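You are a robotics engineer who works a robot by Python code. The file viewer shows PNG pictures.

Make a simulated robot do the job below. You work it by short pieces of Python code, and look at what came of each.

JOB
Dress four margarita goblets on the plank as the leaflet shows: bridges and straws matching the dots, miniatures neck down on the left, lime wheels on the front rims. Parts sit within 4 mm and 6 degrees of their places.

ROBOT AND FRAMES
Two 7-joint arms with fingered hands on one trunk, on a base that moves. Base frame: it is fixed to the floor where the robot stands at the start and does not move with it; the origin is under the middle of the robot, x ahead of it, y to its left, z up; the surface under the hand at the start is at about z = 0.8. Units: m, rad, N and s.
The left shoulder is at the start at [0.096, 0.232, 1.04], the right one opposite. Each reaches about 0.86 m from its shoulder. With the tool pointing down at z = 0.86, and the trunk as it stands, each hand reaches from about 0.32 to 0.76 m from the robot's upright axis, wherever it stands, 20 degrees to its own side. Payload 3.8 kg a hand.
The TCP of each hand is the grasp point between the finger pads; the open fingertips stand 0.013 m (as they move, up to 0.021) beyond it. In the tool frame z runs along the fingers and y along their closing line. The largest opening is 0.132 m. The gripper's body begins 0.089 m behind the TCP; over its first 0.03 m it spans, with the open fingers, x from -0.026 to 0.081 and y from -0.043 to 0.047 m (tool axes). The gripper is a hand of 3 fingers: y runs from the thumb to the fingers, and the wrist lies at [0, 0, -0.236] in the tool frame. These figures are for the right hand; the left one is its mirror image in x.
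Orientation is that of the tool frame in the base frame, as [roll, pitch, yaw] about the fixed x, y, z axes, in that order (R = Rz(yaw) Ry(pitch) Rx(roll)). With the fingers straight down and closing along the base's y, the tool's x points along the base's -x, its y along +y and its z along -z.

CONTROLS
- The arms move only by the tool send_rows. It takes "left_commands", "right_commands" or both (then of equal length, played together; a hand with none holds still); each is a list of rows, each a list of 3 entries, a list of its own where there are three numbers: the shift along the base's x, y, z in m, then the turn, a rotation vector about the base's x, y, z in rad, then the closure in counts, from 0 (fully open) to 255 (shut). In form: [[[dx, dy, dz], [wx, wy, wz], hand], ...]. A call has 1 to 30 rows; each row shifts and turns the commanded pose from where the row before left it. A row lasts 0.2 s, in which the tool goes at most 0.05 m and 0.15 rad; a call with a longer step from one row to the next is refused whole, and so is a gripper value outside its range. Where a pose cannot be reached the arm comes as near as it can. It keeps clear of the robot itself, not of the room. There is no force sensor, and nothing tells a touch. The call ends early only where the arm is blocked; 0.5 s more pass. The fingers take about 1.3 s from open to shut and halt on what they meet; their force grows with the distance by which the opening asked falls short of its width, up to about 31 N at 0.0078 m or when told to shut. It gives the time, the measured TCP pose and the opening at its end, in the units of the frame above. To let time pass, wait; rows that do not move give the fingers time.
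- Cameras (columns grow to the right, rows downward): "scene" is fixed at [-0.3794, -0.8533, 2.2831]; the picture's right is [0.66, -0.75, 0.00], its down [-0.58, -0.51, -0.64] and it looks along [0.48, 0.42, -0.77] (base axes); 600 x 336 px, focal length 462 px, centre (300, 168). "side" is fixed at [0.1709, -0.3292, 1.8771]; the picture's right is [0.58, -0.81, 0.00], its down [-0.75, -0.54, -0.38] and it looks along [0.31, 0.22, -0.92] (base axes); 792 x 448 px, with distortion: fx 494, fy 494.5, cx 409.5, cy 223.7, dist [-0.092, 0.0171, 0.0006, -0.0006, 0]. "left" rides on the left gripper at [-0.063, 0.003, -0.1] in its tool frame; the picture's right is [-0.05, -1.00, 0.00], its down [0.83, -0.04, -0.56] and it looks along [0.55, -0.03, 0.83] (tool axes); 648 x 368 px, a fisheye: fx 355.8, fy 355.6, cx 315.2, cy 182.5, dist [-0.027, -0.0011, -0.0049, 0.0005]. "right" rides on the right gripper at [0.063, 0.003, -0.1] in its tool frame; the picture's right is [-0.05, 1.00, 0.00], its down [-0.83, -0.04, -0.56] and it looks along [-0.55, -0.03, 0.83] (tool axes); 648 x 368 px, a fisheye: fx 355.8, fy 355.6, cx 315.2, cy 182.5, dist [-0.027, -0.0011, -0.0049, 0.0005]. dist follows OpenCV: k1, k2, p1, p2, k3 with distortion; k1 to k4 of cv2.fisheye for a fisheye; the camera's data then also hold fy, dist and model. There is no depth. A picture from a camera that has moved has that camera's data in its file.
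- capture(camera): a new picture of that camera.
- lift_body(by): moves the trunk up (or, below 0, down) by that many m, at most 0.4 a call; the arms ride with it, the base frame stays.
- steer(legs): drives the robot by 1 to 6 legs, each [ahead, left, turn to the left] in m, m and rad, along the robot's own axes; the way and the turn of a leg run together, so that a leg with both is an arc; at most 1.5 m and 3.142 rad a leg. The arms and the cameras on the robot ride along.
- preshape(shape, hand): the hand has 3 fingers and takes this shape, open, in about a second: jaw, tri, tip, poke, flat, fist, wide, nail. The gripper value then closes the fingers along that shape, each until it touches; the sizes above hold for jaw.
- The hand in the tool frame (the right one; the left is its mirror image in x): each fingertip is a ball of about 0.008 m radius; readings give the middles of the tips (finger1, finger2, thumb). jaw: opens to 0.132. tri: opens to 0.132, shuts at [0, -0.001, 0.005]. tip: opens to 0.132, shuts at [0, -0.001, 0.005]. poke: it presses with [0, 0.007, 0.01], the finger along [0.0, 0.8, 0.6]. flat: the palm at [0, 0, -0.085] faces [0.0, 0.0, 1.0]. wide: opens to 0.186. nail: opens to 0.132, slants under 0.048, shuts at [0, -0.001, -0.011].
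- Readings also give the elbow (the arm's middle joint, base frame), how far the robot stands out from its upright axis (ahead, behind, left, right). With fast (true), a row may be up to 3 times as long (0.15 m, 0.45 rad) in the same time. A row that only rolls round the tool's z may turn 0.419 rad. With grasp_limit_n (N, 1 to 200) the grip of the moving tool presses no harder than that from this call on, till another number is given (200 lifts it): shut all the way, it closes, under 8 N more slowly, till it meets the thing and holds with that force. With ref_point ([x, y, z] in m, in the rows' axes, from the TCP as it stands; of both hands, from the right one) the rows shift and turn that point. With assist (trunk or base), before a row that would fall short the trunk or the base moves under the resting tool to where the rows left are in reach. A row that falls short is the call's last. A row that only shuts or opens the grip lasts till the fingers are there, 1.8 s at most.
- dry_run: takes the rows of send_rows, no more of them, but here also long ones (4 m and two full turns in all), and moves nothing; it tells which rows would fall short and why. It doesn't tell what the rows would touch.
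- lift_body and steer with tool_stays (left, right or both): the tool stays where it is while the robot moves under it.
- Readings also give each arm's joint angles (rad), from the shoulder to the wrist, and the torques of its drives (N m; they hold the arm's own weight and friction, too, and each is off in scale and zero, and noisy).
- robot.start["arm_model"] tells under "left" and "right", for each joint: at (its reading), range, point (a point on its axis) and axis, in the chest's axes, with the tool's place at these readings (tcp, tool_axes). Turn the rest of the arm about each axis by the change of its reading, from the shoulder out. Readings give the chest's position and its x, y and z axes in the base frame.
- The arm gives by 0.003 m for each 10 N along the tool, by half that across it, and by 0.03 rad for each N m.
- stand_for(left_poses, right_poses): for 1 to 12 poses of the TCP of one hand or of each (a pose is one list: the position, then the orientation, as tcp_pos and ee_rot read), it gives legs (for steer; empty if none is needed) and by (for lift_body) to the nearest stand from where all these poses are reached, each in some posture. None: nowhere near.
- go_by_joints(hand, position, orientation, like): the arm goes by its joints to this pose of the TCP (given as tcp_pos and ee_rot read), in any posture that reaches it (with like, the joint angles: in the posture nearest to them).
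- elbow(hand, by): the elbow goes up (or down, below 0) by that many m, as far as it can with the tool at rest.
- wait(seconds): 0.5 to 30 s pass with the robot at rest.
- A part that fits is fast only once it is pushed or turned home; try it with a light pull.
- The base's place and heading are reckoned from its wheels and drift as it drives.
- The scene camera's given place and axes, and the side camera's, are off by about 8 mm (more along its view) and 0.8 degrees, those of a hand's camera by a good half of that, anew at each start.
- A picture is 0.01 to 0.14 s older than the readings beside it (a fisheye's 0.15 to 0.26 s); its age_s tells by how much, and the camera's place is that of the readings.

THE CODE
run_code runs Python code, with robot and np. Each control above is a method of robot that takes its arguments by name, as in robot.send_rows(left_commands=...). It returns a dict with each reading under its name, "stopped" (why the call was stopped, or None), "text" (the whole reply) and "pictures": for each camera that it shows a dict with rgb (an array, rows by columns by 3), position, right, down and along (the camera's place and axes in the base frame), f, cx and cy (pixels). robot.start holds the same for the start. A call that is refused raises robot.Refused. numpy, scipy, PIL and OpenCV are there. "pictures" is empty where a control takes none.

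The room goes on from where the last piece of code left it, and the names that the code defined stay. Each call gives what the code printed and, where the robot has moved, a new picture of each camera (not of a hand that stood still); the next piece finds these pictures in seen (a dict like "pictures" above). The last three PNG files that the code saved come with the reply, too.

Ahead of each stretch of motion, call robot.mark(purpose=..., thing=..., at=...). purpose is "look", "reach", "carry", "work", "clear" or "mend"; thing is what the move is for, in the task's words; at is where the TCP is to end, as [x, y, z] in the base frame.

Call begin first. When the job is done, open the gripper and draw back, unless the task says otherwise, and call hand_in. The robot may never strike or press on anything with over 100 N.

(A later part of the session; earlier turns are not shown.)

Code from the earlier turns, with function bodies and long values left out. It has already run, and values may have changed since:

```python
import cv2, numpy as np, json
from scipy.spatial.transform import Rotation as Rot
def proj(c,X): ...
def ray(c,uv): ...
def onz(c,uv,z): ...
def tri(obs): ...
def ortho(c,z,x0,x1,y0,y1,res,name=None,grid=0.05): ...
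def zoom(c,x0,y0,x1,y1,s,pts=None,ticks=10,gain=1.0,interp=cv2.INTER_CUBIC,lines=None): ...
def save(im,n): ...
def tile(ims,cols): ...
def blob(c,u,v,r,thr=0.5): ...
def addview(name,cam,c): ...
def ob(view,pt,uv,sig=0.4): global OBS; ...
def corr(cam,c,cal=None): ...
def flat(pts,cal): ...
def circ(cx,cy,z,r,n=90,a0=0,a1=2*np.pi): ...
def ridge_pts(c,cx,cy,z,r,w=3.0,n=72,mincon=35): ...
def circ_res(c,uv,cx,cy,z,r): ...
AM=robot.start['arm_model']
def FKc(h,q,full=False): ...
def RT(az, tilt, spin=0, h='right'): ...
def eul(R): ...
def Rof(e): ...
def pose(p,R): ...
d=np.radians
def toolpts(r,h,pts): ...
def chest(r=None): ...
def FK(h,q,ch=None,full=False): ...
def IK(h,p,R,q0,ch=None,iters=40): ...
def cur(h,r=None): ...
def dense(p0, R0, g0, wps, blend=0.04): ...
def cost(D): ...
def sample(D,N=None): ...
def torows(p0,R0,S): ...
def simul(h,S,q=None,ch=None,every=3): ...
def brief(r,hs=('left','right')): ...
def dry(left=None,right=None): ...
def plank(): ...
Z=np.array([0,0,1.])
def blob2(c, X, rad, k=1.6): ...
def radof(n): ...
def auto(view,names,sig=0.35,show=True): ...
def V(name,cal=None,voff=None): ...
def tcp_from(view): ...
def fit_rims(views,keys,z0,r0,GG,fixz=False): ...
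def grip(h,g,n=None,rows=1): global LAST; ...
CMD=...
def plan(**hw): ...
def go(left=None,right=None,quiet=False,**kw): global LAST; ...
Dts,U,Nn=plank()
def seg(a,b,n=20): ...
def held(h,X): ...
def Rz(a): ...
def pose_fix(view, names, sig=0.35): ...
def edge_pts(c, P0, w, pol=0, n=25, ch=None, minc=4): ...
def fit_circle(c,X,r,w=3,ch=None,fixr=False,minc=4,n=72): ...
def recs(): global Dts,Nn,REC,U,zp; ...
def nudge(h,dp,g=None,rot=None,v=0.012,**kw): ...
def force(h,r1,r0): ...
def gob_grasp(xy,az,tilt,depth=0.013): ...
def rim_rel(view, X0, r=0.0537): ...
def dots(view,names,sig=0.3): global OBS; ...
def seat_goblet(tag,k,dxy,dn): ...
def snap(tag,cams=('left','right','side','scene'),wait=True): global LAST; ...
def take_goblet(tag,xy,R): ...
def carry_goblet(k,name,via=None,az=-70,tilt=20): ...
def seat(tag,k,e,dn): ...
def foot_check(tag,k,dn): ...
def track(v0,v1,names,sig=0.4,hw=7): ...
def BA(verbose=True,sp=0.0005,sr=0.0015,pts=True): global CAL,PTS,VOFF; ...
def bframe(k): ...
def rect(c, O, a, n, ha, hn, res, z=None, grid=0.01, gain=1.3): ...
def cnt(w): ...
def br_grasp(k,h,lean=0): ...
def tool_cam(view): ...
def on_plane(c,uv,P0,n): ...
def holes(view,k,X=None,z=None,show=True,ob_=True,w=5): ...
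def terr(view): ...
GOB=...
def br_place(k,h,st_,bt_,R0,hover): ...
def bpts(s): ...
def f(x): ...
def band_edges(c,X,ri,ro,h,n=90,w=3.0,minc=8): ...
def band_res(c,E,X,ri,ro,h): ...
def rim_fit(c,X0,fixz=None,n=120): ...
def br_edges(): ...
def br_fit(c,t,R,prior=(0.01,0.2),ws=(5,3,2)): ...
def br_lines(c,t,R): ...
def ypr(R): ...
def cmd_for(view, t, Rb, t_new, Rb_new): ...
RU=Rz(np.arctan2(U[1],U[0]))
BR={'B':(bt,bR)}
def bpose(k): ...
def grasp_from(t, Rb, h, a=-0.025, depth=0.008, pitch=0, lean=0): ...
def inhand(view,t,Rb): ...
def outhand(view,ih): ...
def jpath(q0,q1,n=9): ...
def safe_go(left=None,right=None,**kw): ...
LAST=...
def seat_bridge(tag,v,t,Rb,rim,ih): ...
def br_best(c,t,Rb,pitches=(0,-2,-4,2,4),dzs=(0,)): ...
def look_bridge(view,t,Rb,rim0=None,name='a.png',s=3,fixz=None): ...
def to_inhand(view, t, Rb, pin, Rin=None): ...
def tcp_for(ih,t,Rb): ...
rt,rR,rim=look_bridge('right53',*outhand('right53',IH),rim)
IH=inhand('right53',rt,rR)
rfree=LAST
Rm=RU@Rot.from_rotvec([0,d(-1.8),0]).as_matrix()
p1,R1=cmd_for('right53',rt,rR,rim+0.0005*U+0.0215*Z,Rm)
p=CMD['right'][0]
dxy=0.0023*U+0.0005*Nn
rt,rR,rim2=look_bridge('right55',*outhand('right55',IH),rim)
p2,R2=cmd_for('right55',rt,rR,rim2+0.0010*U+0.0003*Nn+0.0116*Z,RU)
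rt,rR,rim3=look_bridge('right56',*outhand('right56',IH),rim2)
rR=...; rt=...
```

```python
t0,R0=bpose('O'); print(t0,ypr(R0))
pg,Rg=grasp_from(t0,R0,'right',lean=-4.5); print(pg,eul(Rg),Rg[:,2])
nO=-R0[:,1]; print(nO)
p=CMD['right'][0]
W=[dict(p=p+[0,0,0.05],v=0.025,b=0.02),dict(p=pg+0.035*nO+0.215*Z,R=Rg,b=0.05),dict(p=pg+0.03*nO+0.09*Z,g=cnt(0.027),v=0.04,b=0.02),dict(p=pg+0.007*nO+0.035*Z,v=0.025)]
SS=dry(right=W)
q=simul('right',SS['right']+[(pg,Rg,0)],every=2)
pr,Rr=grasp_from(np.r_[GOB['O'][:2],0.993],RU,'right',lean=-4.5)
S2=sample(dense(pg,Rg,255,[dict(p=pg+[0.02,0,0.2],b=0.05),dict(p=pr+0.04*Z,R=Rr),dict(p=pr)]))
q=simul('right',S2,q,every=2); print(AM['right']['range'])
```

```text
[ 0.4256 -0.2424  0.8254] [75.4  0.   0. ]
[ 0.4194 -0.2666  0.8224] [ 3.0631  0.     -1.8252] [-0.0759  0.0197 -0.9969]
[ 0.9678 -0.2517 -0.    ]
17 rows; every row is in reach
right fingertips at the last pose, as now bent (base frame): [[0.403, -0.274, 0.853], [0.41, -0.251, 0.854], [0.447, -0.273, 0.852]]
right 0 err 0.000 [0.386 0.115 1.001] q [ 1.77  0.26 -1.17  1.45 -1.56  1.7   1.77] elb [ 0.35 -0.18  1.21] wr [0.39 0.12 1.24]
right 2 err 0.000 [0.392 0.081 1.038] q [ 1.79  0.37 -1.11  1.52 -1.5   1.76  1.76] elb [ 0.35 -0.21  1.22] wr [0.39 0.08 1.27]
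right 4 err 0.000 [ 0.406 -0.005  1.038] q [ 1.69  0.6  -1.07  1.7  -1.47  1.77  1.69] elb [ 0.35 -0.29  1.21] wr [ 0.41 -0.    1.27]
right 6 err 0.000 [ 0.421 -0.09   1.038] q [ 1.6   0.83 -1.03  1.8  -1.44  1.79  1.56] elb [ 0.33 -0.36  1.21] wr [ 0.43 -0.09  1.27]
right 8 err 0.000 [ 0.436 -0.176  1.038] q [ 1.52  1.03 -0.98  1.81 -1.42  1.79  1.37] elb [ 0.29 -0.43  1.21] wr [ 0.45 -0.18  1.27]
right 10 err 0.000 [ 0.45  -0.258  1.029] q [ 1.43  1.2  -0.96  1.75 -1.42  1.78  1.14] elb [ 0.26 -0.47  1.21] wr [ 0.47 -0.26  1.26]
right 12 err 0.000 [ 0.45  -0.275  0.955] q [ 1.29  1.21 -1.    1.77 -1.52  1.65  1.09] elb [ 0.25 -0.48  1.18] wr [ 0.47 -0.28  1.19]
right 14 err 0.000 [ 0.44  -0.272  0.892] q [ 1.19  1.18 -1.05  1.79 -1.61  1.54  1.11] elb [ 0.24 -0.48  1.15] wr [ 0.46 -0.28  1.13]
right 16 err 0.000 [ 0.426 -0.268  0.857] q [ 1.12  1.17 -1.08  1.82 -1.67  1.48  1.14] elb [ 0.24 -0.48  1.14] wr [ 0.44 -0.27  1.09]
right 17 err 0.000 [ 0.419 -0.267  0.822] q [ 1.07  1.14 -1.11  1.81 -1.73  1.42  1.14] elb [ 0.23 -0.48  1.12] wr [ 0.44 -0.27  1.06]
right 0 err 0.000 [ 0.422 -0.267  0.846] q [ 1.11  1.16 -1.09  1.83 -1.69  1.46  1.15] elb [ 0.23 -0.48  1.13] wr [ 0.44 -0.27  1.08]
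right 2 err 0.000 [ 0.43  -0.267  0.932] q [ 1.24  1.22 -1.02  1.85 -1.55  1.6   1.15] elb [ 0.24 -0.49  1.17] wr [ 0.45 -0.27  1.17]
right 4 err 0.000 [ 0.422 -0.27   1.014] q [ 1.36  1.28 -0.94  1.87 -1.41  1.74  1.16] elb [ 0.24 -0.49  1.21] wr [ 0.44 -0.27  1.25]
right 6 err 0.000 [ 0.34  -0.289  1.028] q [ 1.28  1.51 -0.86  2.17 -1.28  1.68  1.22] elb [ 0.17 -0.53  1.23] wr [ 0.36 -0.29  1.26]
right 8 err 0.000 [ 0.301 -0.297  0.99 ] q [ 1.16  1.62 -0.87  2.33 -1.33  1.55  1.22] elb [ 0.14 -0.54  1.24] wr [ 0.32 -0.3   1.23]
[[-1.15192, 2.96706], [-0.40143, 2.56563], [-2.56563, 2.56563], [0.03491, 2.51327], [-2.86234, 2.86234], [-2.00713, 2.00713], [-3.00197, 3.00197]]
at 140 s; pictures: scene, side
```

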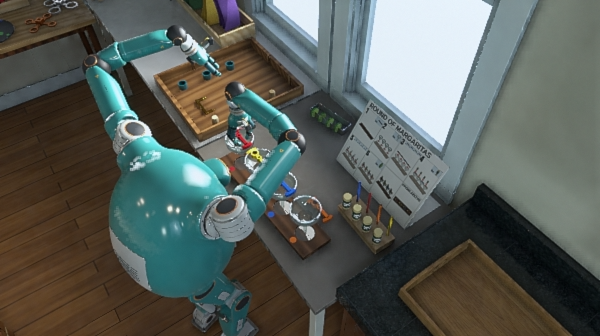

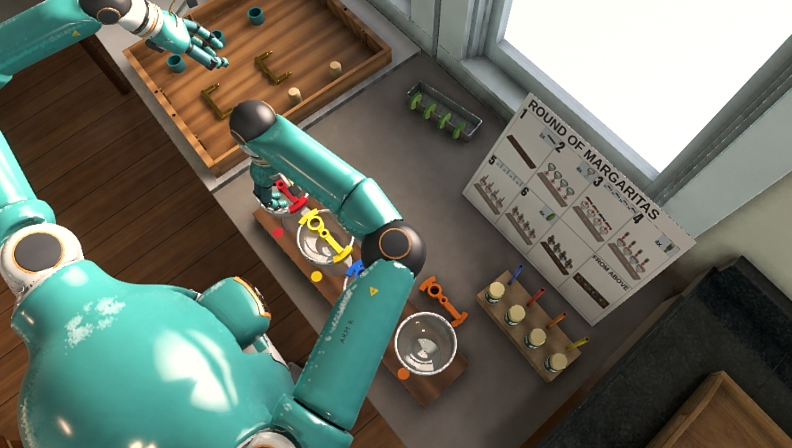

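```python
robot.mark(purpose='reach',thing='orange bridge',at=list(pg))
safe_go(right=W)
snap('58',('right','side'))
print(terr('right58'))
ot,oR,_=look_bridge('right58',t0,R0)
```

```text
right rows 17 err mm [ 1.4  0.9 -0.5] deg [-0.22  0.06  0.3 ]
t 143.8 stopped None chest [-0.0117, 0.0002, 1.1785] base [-0.0019, 0.0017, -0.0]
right [0.4275, -0.2675, 0.8569] [3.063, -0.004, -1.82] open 0.027 tips [[0.012, 0.0225, 0.0057], [-0.012, 0.0209, 0.0047], [0.0, -0.0226, 0.004]] 
   q [1.161, 1.168, -1.133, 1.817, -1.655, 1.452, 1.136] tq [13.13, 6.96, 6.02, 0.97, 0.01, 0.05, 0.01] elb [0.2375, -0.4837, 1.1454]
(array([ 0.0012,  0.0015, -0.0004]), array([-0.0045,  0.0025,  0.0028]))
right58 bridge [ 0.4261 -0.24    0.8243] [75.7  0.1 -0.1] 118 0.25 | in tool [-0.0258  0.0053  0.0331] | tips in bridge [[-37.7, 15.0, 28.9], [-13.7, 13.3, 29.7], [-25.8, -30.1, 26.9]]
at 144 s; pictures: scene, right, side, a.png
```

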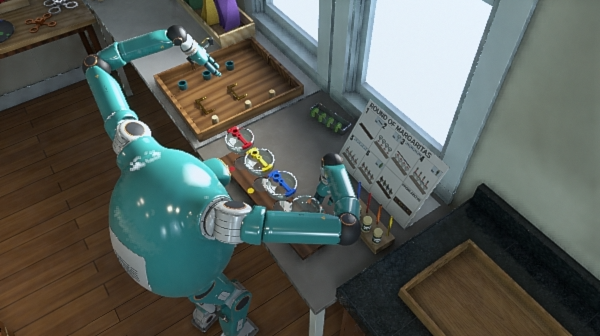

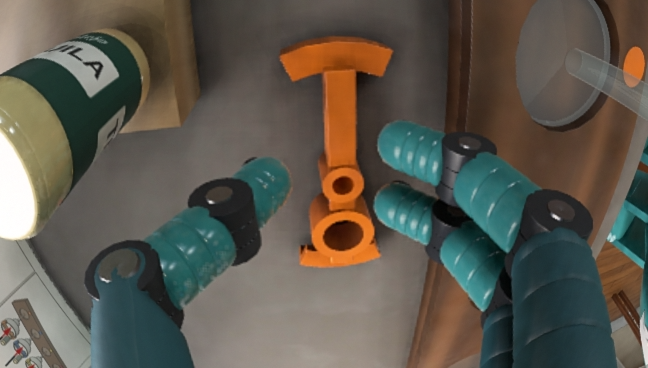

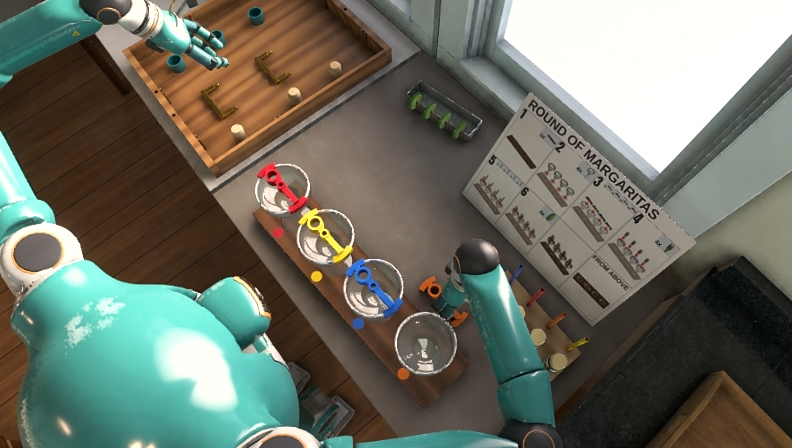

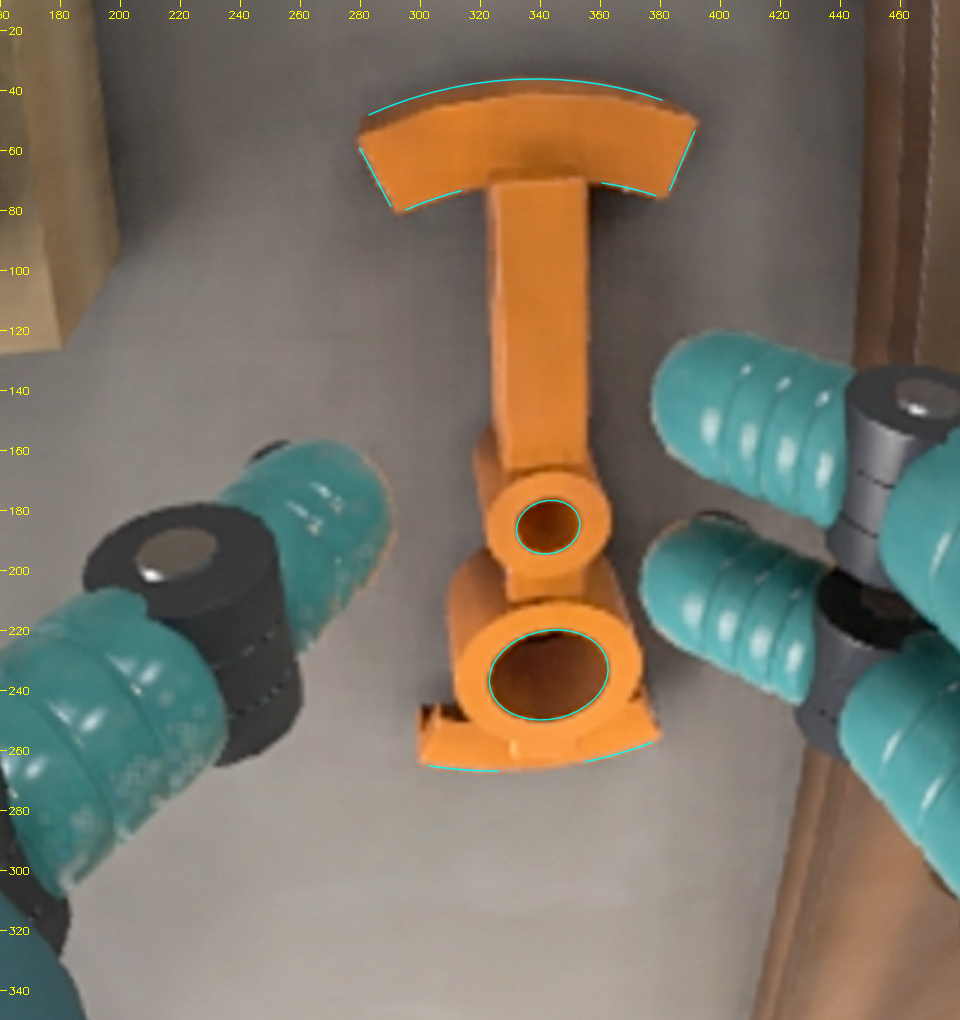

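```python
RIN=Rg.T@R0; pin=Rg.T@(t0-pg); print(pin)
pn,Rn=to_inhand('right58',ot,Rz(d(ypr(oR)[0])),pin+[-0.001,0.0003,0.0004],RIN)
print(pn,CMD['right'][0])
safe_go(right=[dict(p=pn+0.012*Z+0.001*nO,R=Rn,v=0.02,b=0.004),dict(p=pn,v=0.01)],quiet=True)
snap('59',('right','side')); print(terr('right59'))
ot,oR,_=look_bridge('right59',ot,oR)
```

```text
[-0.025   0.0003 -0.003 ]
[ 0.4189 -0.2669  0.8221] [ 0.4261 -0.2684  0.8574]
right rows 4 err mm [0.4 1.  0.5] deg [-0.13 -0.06  0.13]
(array([0.0021, 0.001 , 0.0011]), array([-0.0032, -0.0041,  0.0006]))
right59 bridge [ 0.4274 -0.24    0.8255] [75.6 -0.1 -0.3] 119 0.23 | in tool [-0.0267  0.0004 -0.0022] | tips in bridge [[-38.7, 22.7, -6.2], [-14.7, 21.0, -5.3], [-26.7, -22.4, -8.0]]
at 146 s; pictures: scene, right, side, a.png
```

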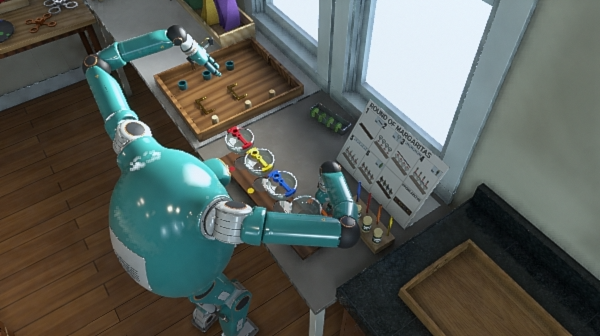

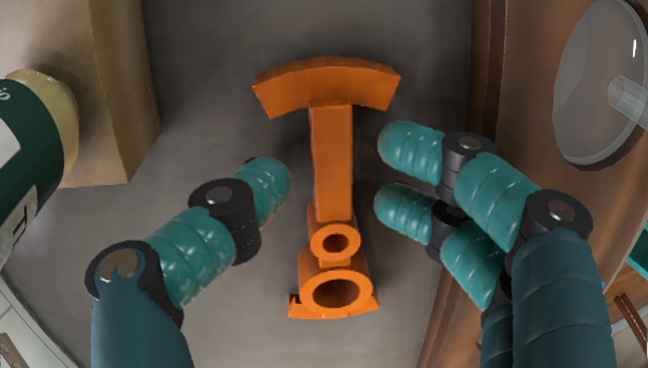

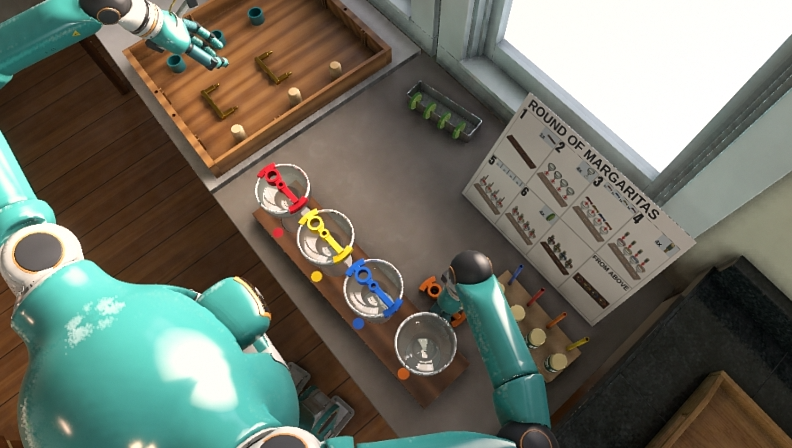

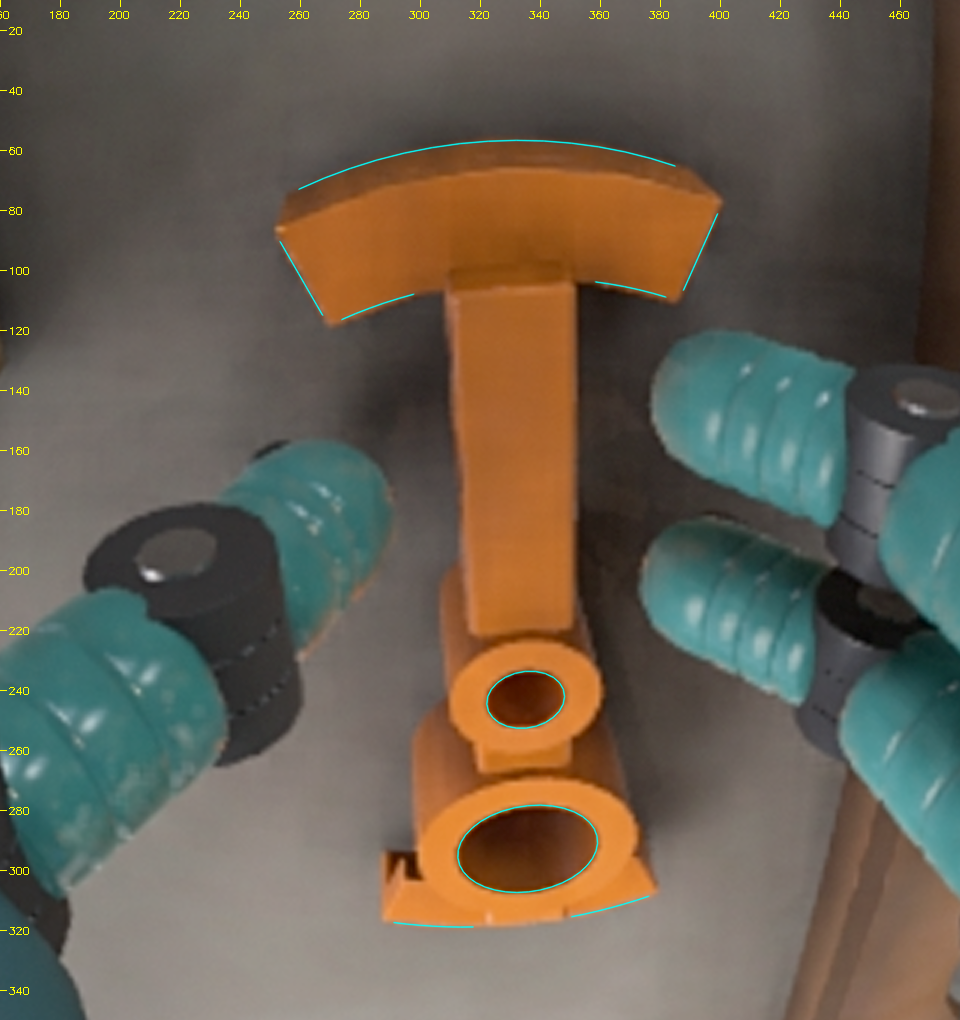

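```python
nudge('right',[0,0,-0.0013],g=cnt(0.02),quiet=True)
grip('right',255,6)
snap('60',('right',))
ot,oR,_=look_bridge('right60',ot,oR)
IH=inhand('right60',ot,oR); print(IH[0])
```

```text
right rows 1 err mm [0.6 0.6 1.4] deg [-0.13 -0.06  0.13]
t 147.8 stopped None chest [-0.0111, 0.0002, 1.178] base [-0.0019, 0.0017, -0.0]
right [0.4195, -0.2663, 0.8222] [3.066, 0.003, -1.821] open 0.0094 tips [[0.0131, 0.0102, 0.0052], [-0.0125, 0.0116, 0.0053], [-0.0004, -0.0134, 0.004]] 
   q [1.121, 1.154, -1.182, 1.819, -1.709, 1.374, 1.147] tq [12.72, 7.14, 6.01, 1.18, 0.04, 0.07, 0.0] elb [0.237, -0.4821, 1.1276]
right60 bridge [ 0.4248 -0.2392  0.8255] [77.   0.1  0. ] 119 0.25 | in tool [-0.0266  0.0011 -0.0034] | tips in bridge [[-38.8, 12.2, -7.8], [-13.8, 11.4, -8.0], [-26.5, -13.3, -8.7]]
[-0.0266  0.0011 -0.0034]
at 148 s; pictures: scene, right, side, a.png
```

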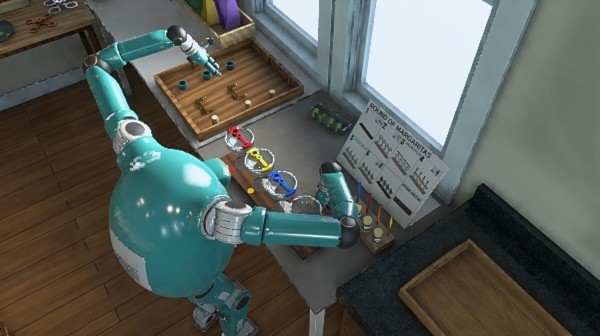

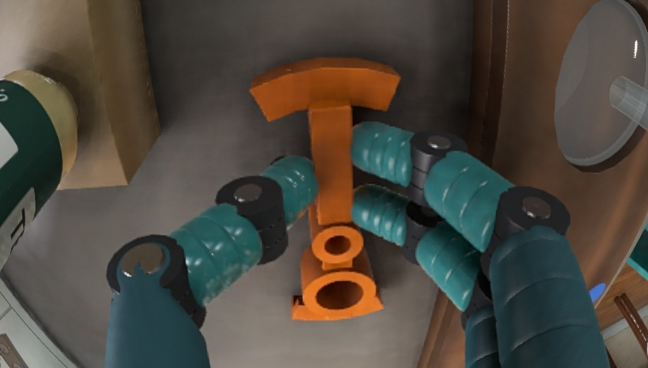

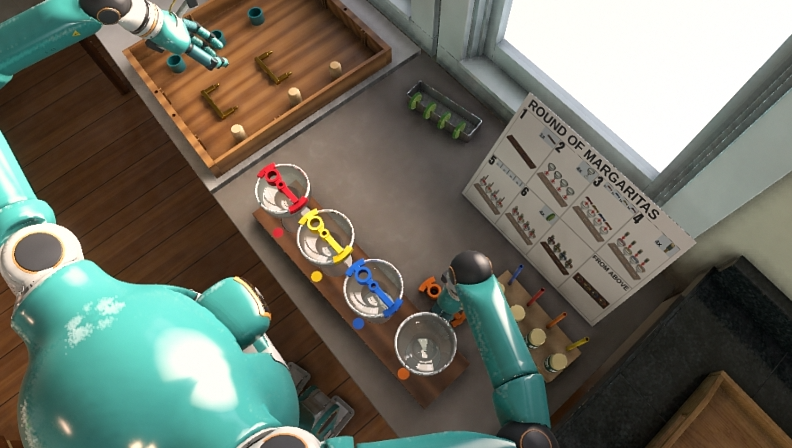

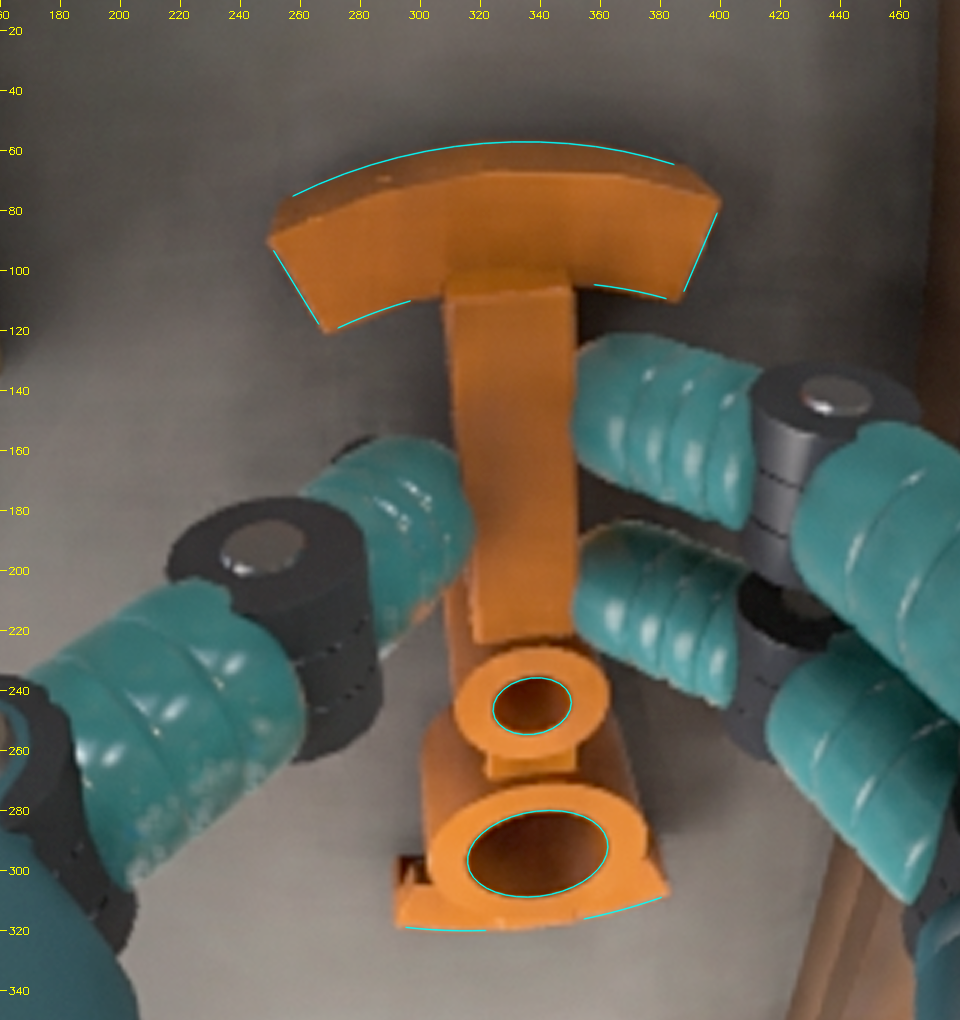

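```python
rim=np.r_[GOB['O'][:2],0.9808]
Rpre=RU@Rot.from_rotvec([0,d(-2.5),0]).as_matrix()
pf,Rf=tcp_for(IH,rim+0.031*Z,Rpre)
robot.mark(purpose='carry',thing='orange bridge',at=list(pf-0.02*Z))
p=CMD['right'][0]
W=[dict(p=p+[0,0,0.025]+0.003*nO,v=0.012,b=0.01),dict(p=p+0.07*Z+0.02*nO,v=0.03,b=0.02),dict(p=p+0.225*Z+0.02*nO,R=Rf,v=0.04,b=0.04),dict(p=pf+0.028*Z,v=0.035,b=0.02),dict(p=pf,v=0.010)]
safe_go(right=W)
snap('61',('right',)); print(terr('right61'))
ot,oR,rim=look_bridge('right61',*outhand('right61',IH),rim)
```

```text
right rows 14 err mm [0.9 1.7 1.4] deg [0.02 0.28 0.14]
t 151.4 stopped None chest [-0.011, 0.0002, 1.1778] base [-0.0019, 0.0017, -0.0]
right [0.3021, -0.2969, 1.0084] [3.06, 0.049, -1.793] open 0.0089 tips [[0.0125, 0.0118, 0.005], [-0.0125, 0.0116, 0.0053], [-0.0004, -0.0134, 0.004]] 
   q [1.241, 1.686, -0.923, 2.32, -1.251, 1.497, 1.182] tq [8.09, 5.99, 5.12, -0.96, 0.03, -0.01, 0.05] elb [0.1258, -0.5389, 1.2517]
(array([0.    , 0.0027, 0.0009]), array([0.0007, 0.0032, 0.0039]))
right61 bridge [ 0.3062 -0.2698  1.0126] [78.7 -2.4  0.1] 119 0.23 | in tool [-0.0268  0.0011 -0.0033] | tips in bridge [[-38.9, 12.2, -7.7], [-14.0, 11.5, -7.9], [-26.6, -13.3, -8.6]]
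  rim [ 0.3057 -0.2726  0.9818] 79 0.52 bridge-rim mm [ 0.6  2.8 30.8] along/across [ 2.8 -0. ] yaw off 0.2
at 152 s; pictures: scene, right, side, a.png
```

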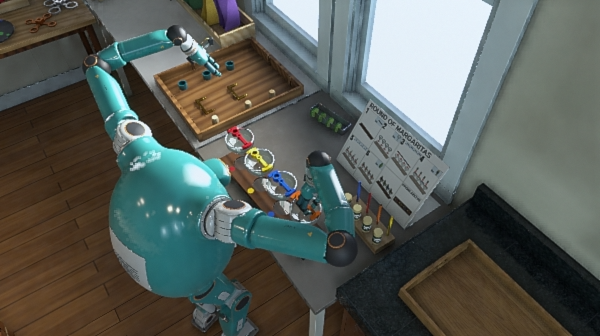

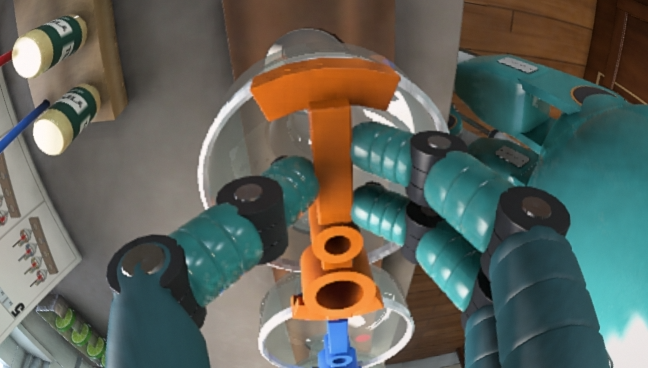

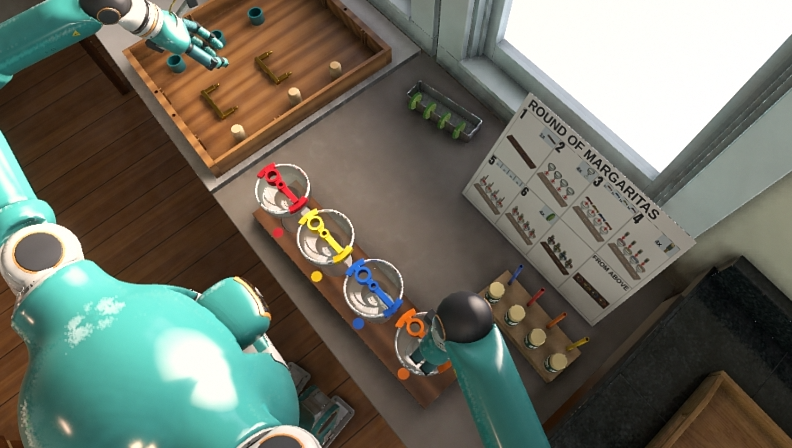

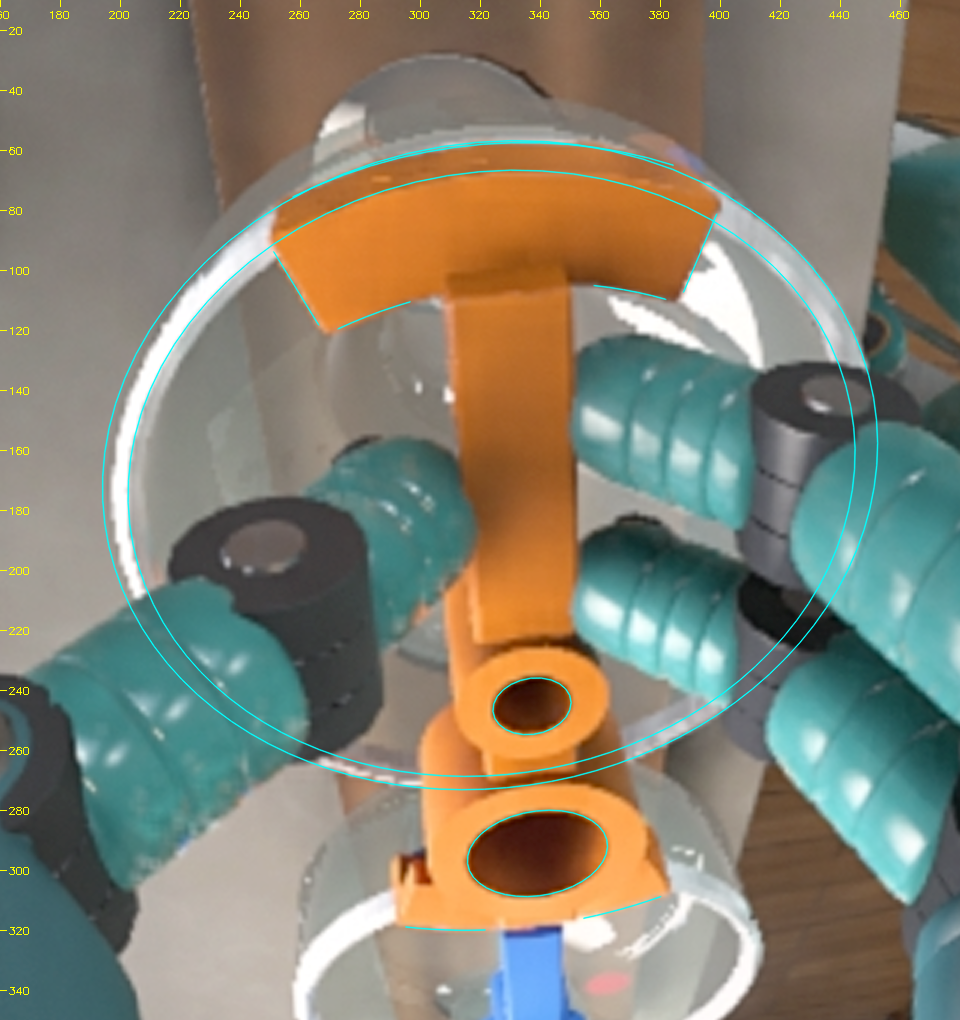

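```python
IH=inhand('right61',ot,oR); rfree=LAST
Rm=RU@Rot.from_rotvec([0,d(-2.5),0]).as_matrix()
p0,R0_=cmd_for('right61',ot,oR,rim-0.0002*U+0.0262*Z,Rm)
p1,R1=cmd_for('right61',ot,oR,rim+0.0000*U+0.0212*Z,Rm)
p15,R15=cmd_for('right61',ot,oR,rim+0.0014*U+0.0203*Z,Rm)
p2,R2=cmd_for('right61',ot,oR,rim+0.0014*U+0.0168*Z,RU)
go(right=[dict(p=p0,R=R0_,v=0.004,w=0.05,b=0.0005),dict(p=p1,R=R1,v=0.004,w=0.05,b=0.0005),dict(p=p15,R=R15,v=0.002,b=0.0003),dict(p=p2,R=R2,v=0.002,w=0.03)],quiet=True)
snap('62',('right',)); print('F',force('right',LAST,rfree), terr('right62'))
ot,oR,rim2=look_bridge('right62',*outhand('right62',IH),rim)
```

```text
right rows 6 err mm [0.3 1.7 1.5] deg [ 0.07 -0.07 -0.03]
F [ 0.2  0.1 -0.2] (array([0.0012, 0.0014, 0.0017]), array([ 0.001 ,  0.0014, -0.0025]))
right62 bridge [ 0.3074 -0.2729  1.0002] [77.8 -1.7  0.3] 119 0.28 | in tool [-0.0264  0.001  -0.0042] | tips in bridge [[-38.9, 12.1, -7.6], [-13.9, 11.5, -8.4], [-26.5, -13.3, -8.6]]
  rim [ 0.306  -0.2716  0.9813] 71 0.37 bridge-rim mm [ 1.3 -1.3 19. ] along/across [-1.   1.5] yaw off -0.7
at 154 s; pictures: scene, right, side, a.png
```

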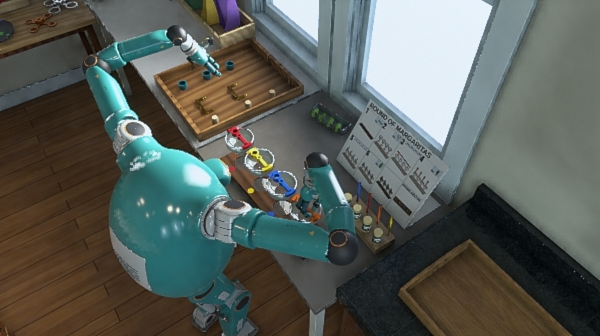

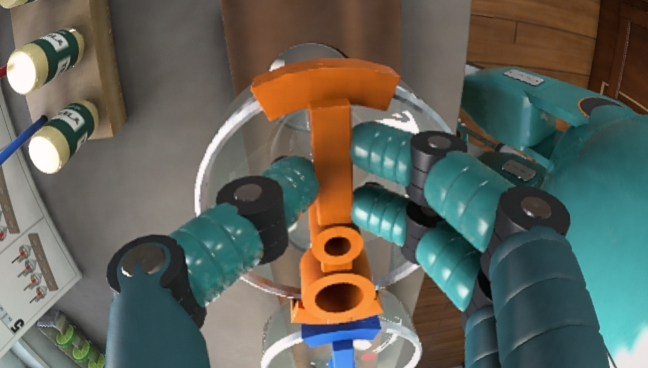

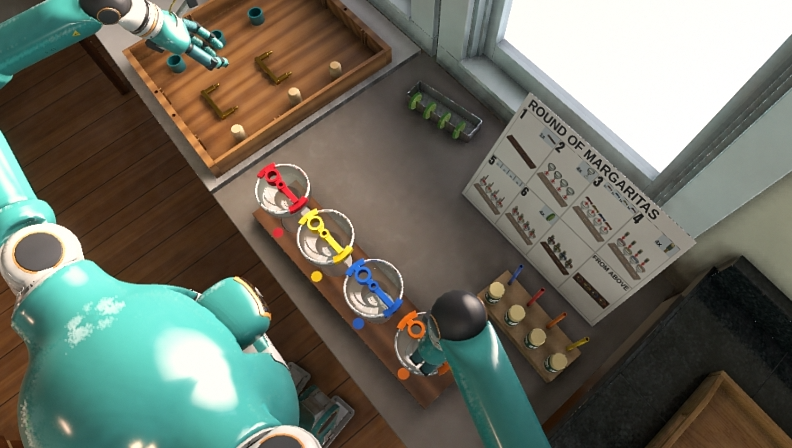

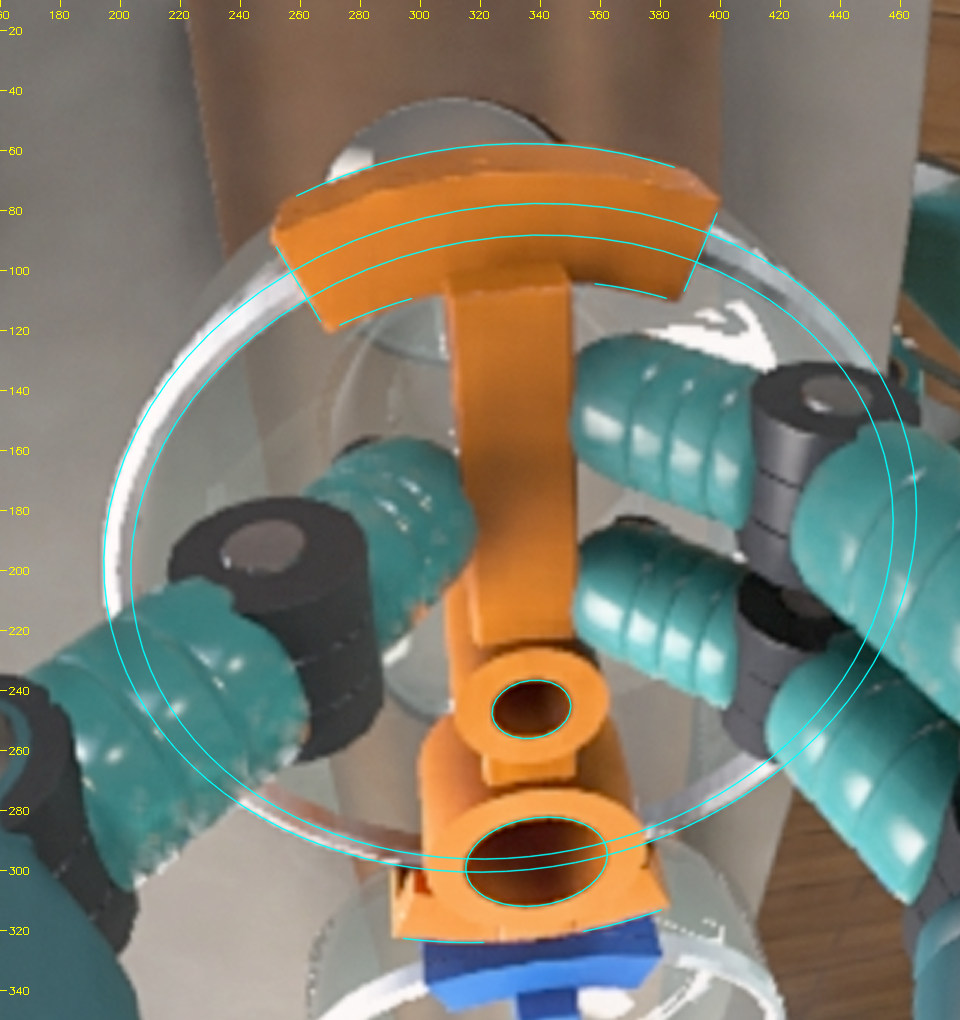

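```python
p=CMD['right'][0]; dxy=0.0021*U-0.0014*Nn
go(right=[dict(p=p+0.0022*Z+0.5*dxy,v=0.003,b=0.0003),dict(p=p+0.002*Z+dxy,v=0.002,b=0.0003),dict(p=p+dxy-0.001*Z,v=0.002)],quiet=True)
snap('63',('right',)); print('F',force('right',LAST,rfree), terr('right63'))
ot,oR,rim2=look_bridge('right63',*outhand('right63',IH),rim)
```

```text
right rows 4 err mm [-0.4  1.5  1.1] deg [ 0.07 -0.07 -0.03]
F [-0.  -0.  -0.2] (array([-0.0007,  0.0012,  0.0006]), array([ 0.0008, -0.0016, -0.0021]))
right63 bridge [ 0.3045 -0.2705  0.9975] [77.8 -0.5 -0.3] 118 0.31 | in tool [-0.0266  0.001  -0.0036] | tips in bridge [[-38.9, 12.1, -7.7], [-13.9, 11.5, -8.0], [-26.5, -13.3, -8.6]]
  rim [ 0.306  -0.2727  0.9812] 55 0.49 bridge-rim mm [-1.5  2.2 16.4] along/across [ 1.9 -1.9] yaw off -0.7
at 156 s; pictures: scene, side, a.png
```

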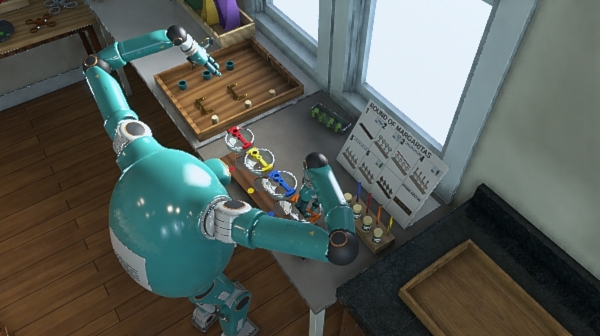

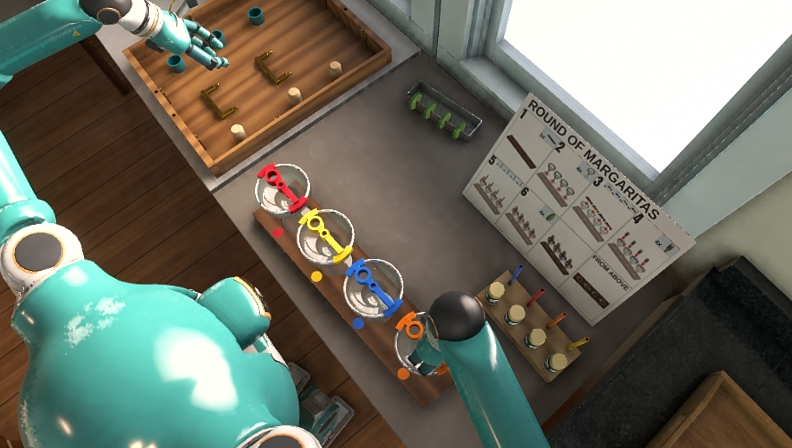

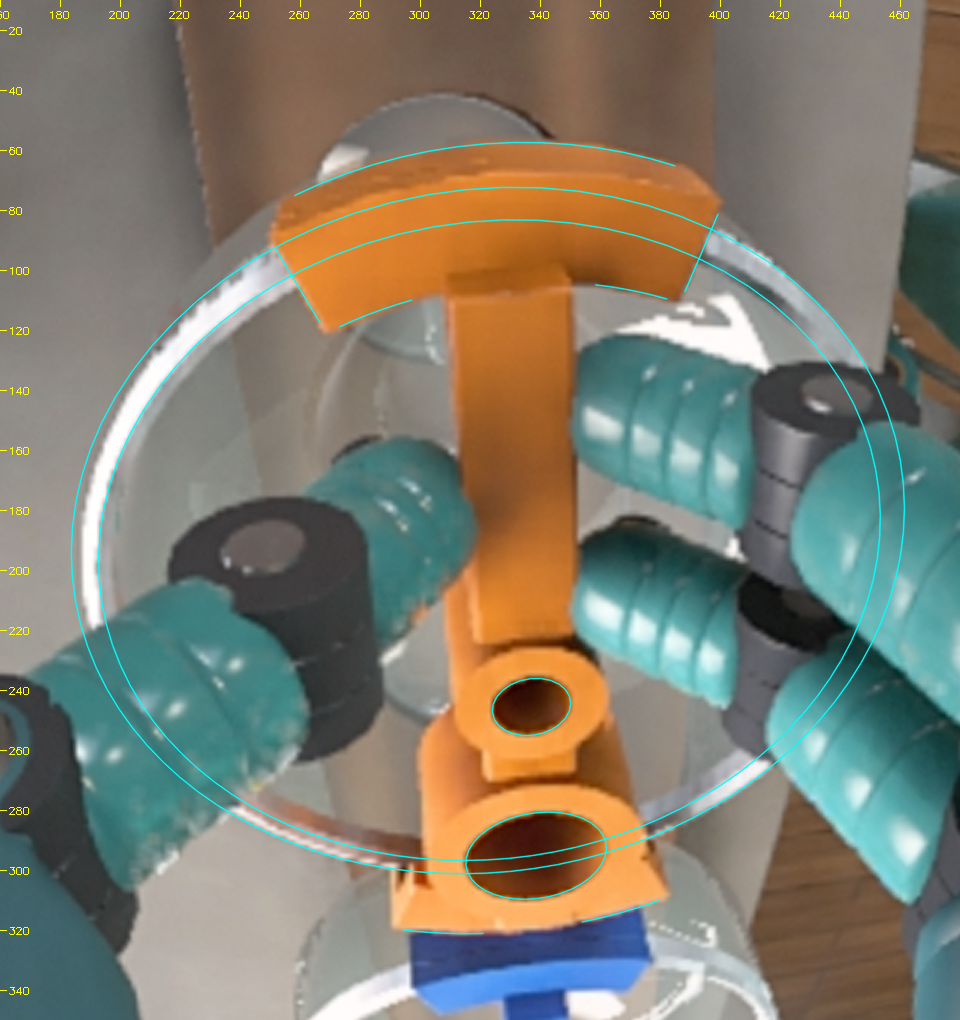

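```python
p2,R2=cmd_for('right63',ot,oR,ot-0.0003*U+0.0008*Nn-0.0051*Z,Rz(d(0.6))@oR)
go(right=[dict(p=p2,R=R2,v=0.003,w=0.05)],quiet=True)
snap('64',('right',)); print('F',force('right',LAST,rfree), terr('right64'))
ot,oR,rim3=look_bridge('right64',*outhand('right64',IH),rim)
if (ot-rim3)[2]<0.0133 and abs(ypr(oR)[1])<1.2:
    robot.mark(purpose='clear',thing='orange bridge',at=list(CMD['right'][0]+0.06*Z))
    grip('right',cnt(0.026))
    snap('65',('right',),wait=False)
    ot,oR,rim4=look_bridge('right65',ot,oR,rim3,name='b.png'); BR['O']=(ot,oR,rim4)
```

```text
right rows 3 err mm [-0.5  0.9  0.4] deg [ 0.07 -0.07 -0.29]
F [ 0.1 -0.6  2.2] (array([0.    , 0.0014, 0.0005]), array([ 0.0006, -0.0012, -0.0031]))
right64 bridge [ 0.3058 -0.2708  0.9927] [78.7 -0.6  0.4] 118 0.25 | in tool [-0.0265  0.0011 -0.0039] | tips in bridge [[-38.8, 12.1, -8.2], [-13.8, 11.4, -8.5], [-26.5, -13.4, -8.8]]
  rim [ 0.3056 -0.2726  0.9811] 60 0.34 bridge-rim mm [ 0.2  1.7 11.6] along/across [ 1.7 -0.1] yaw off 0.2
t 158.4 stopped None chest [-0.0109, 0.0002, 1.1779] base [-0.0019, 0.0017, -0.0]
right [0.3002, -0.2973, 0.9881] [3.066, 0.01, -1.79] open 0.026 tips [[0.0121, 0.0213, 0.0044], [-0.012, 0.021, 0.0052], [0.0, -0.0231, 0.0038]] 
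   q [1.216, 1.644, -0.948, 2.337, -1.328, 1.504, 1.227] tq [8.63, 6.67, 5.1, -0.69, 0.03, 0.06, 0.01] elb [0.1345, -0.5389, 1.2463]
right65 bridge [ 0.3058 -0.2709  0.9927] [78.7 -0.6  0.4] 119 0.22 | in tool [-0.0265  0.0011 -0.0044] | tips in bridge [[-38.1, 21.6, -7.4], [-14.0, 20.8, -8.2], [-27.0, -23.0, -9.7]]
  rim [ 0.3048 -0.2734  0.9818] 68 0.43 bridge-rim mm [ 1.   2.5 11. ] along/across [2.6 0.5] yaw off 0.2
at 158 s; pictures: scene, right, side, a.png, b.png
```

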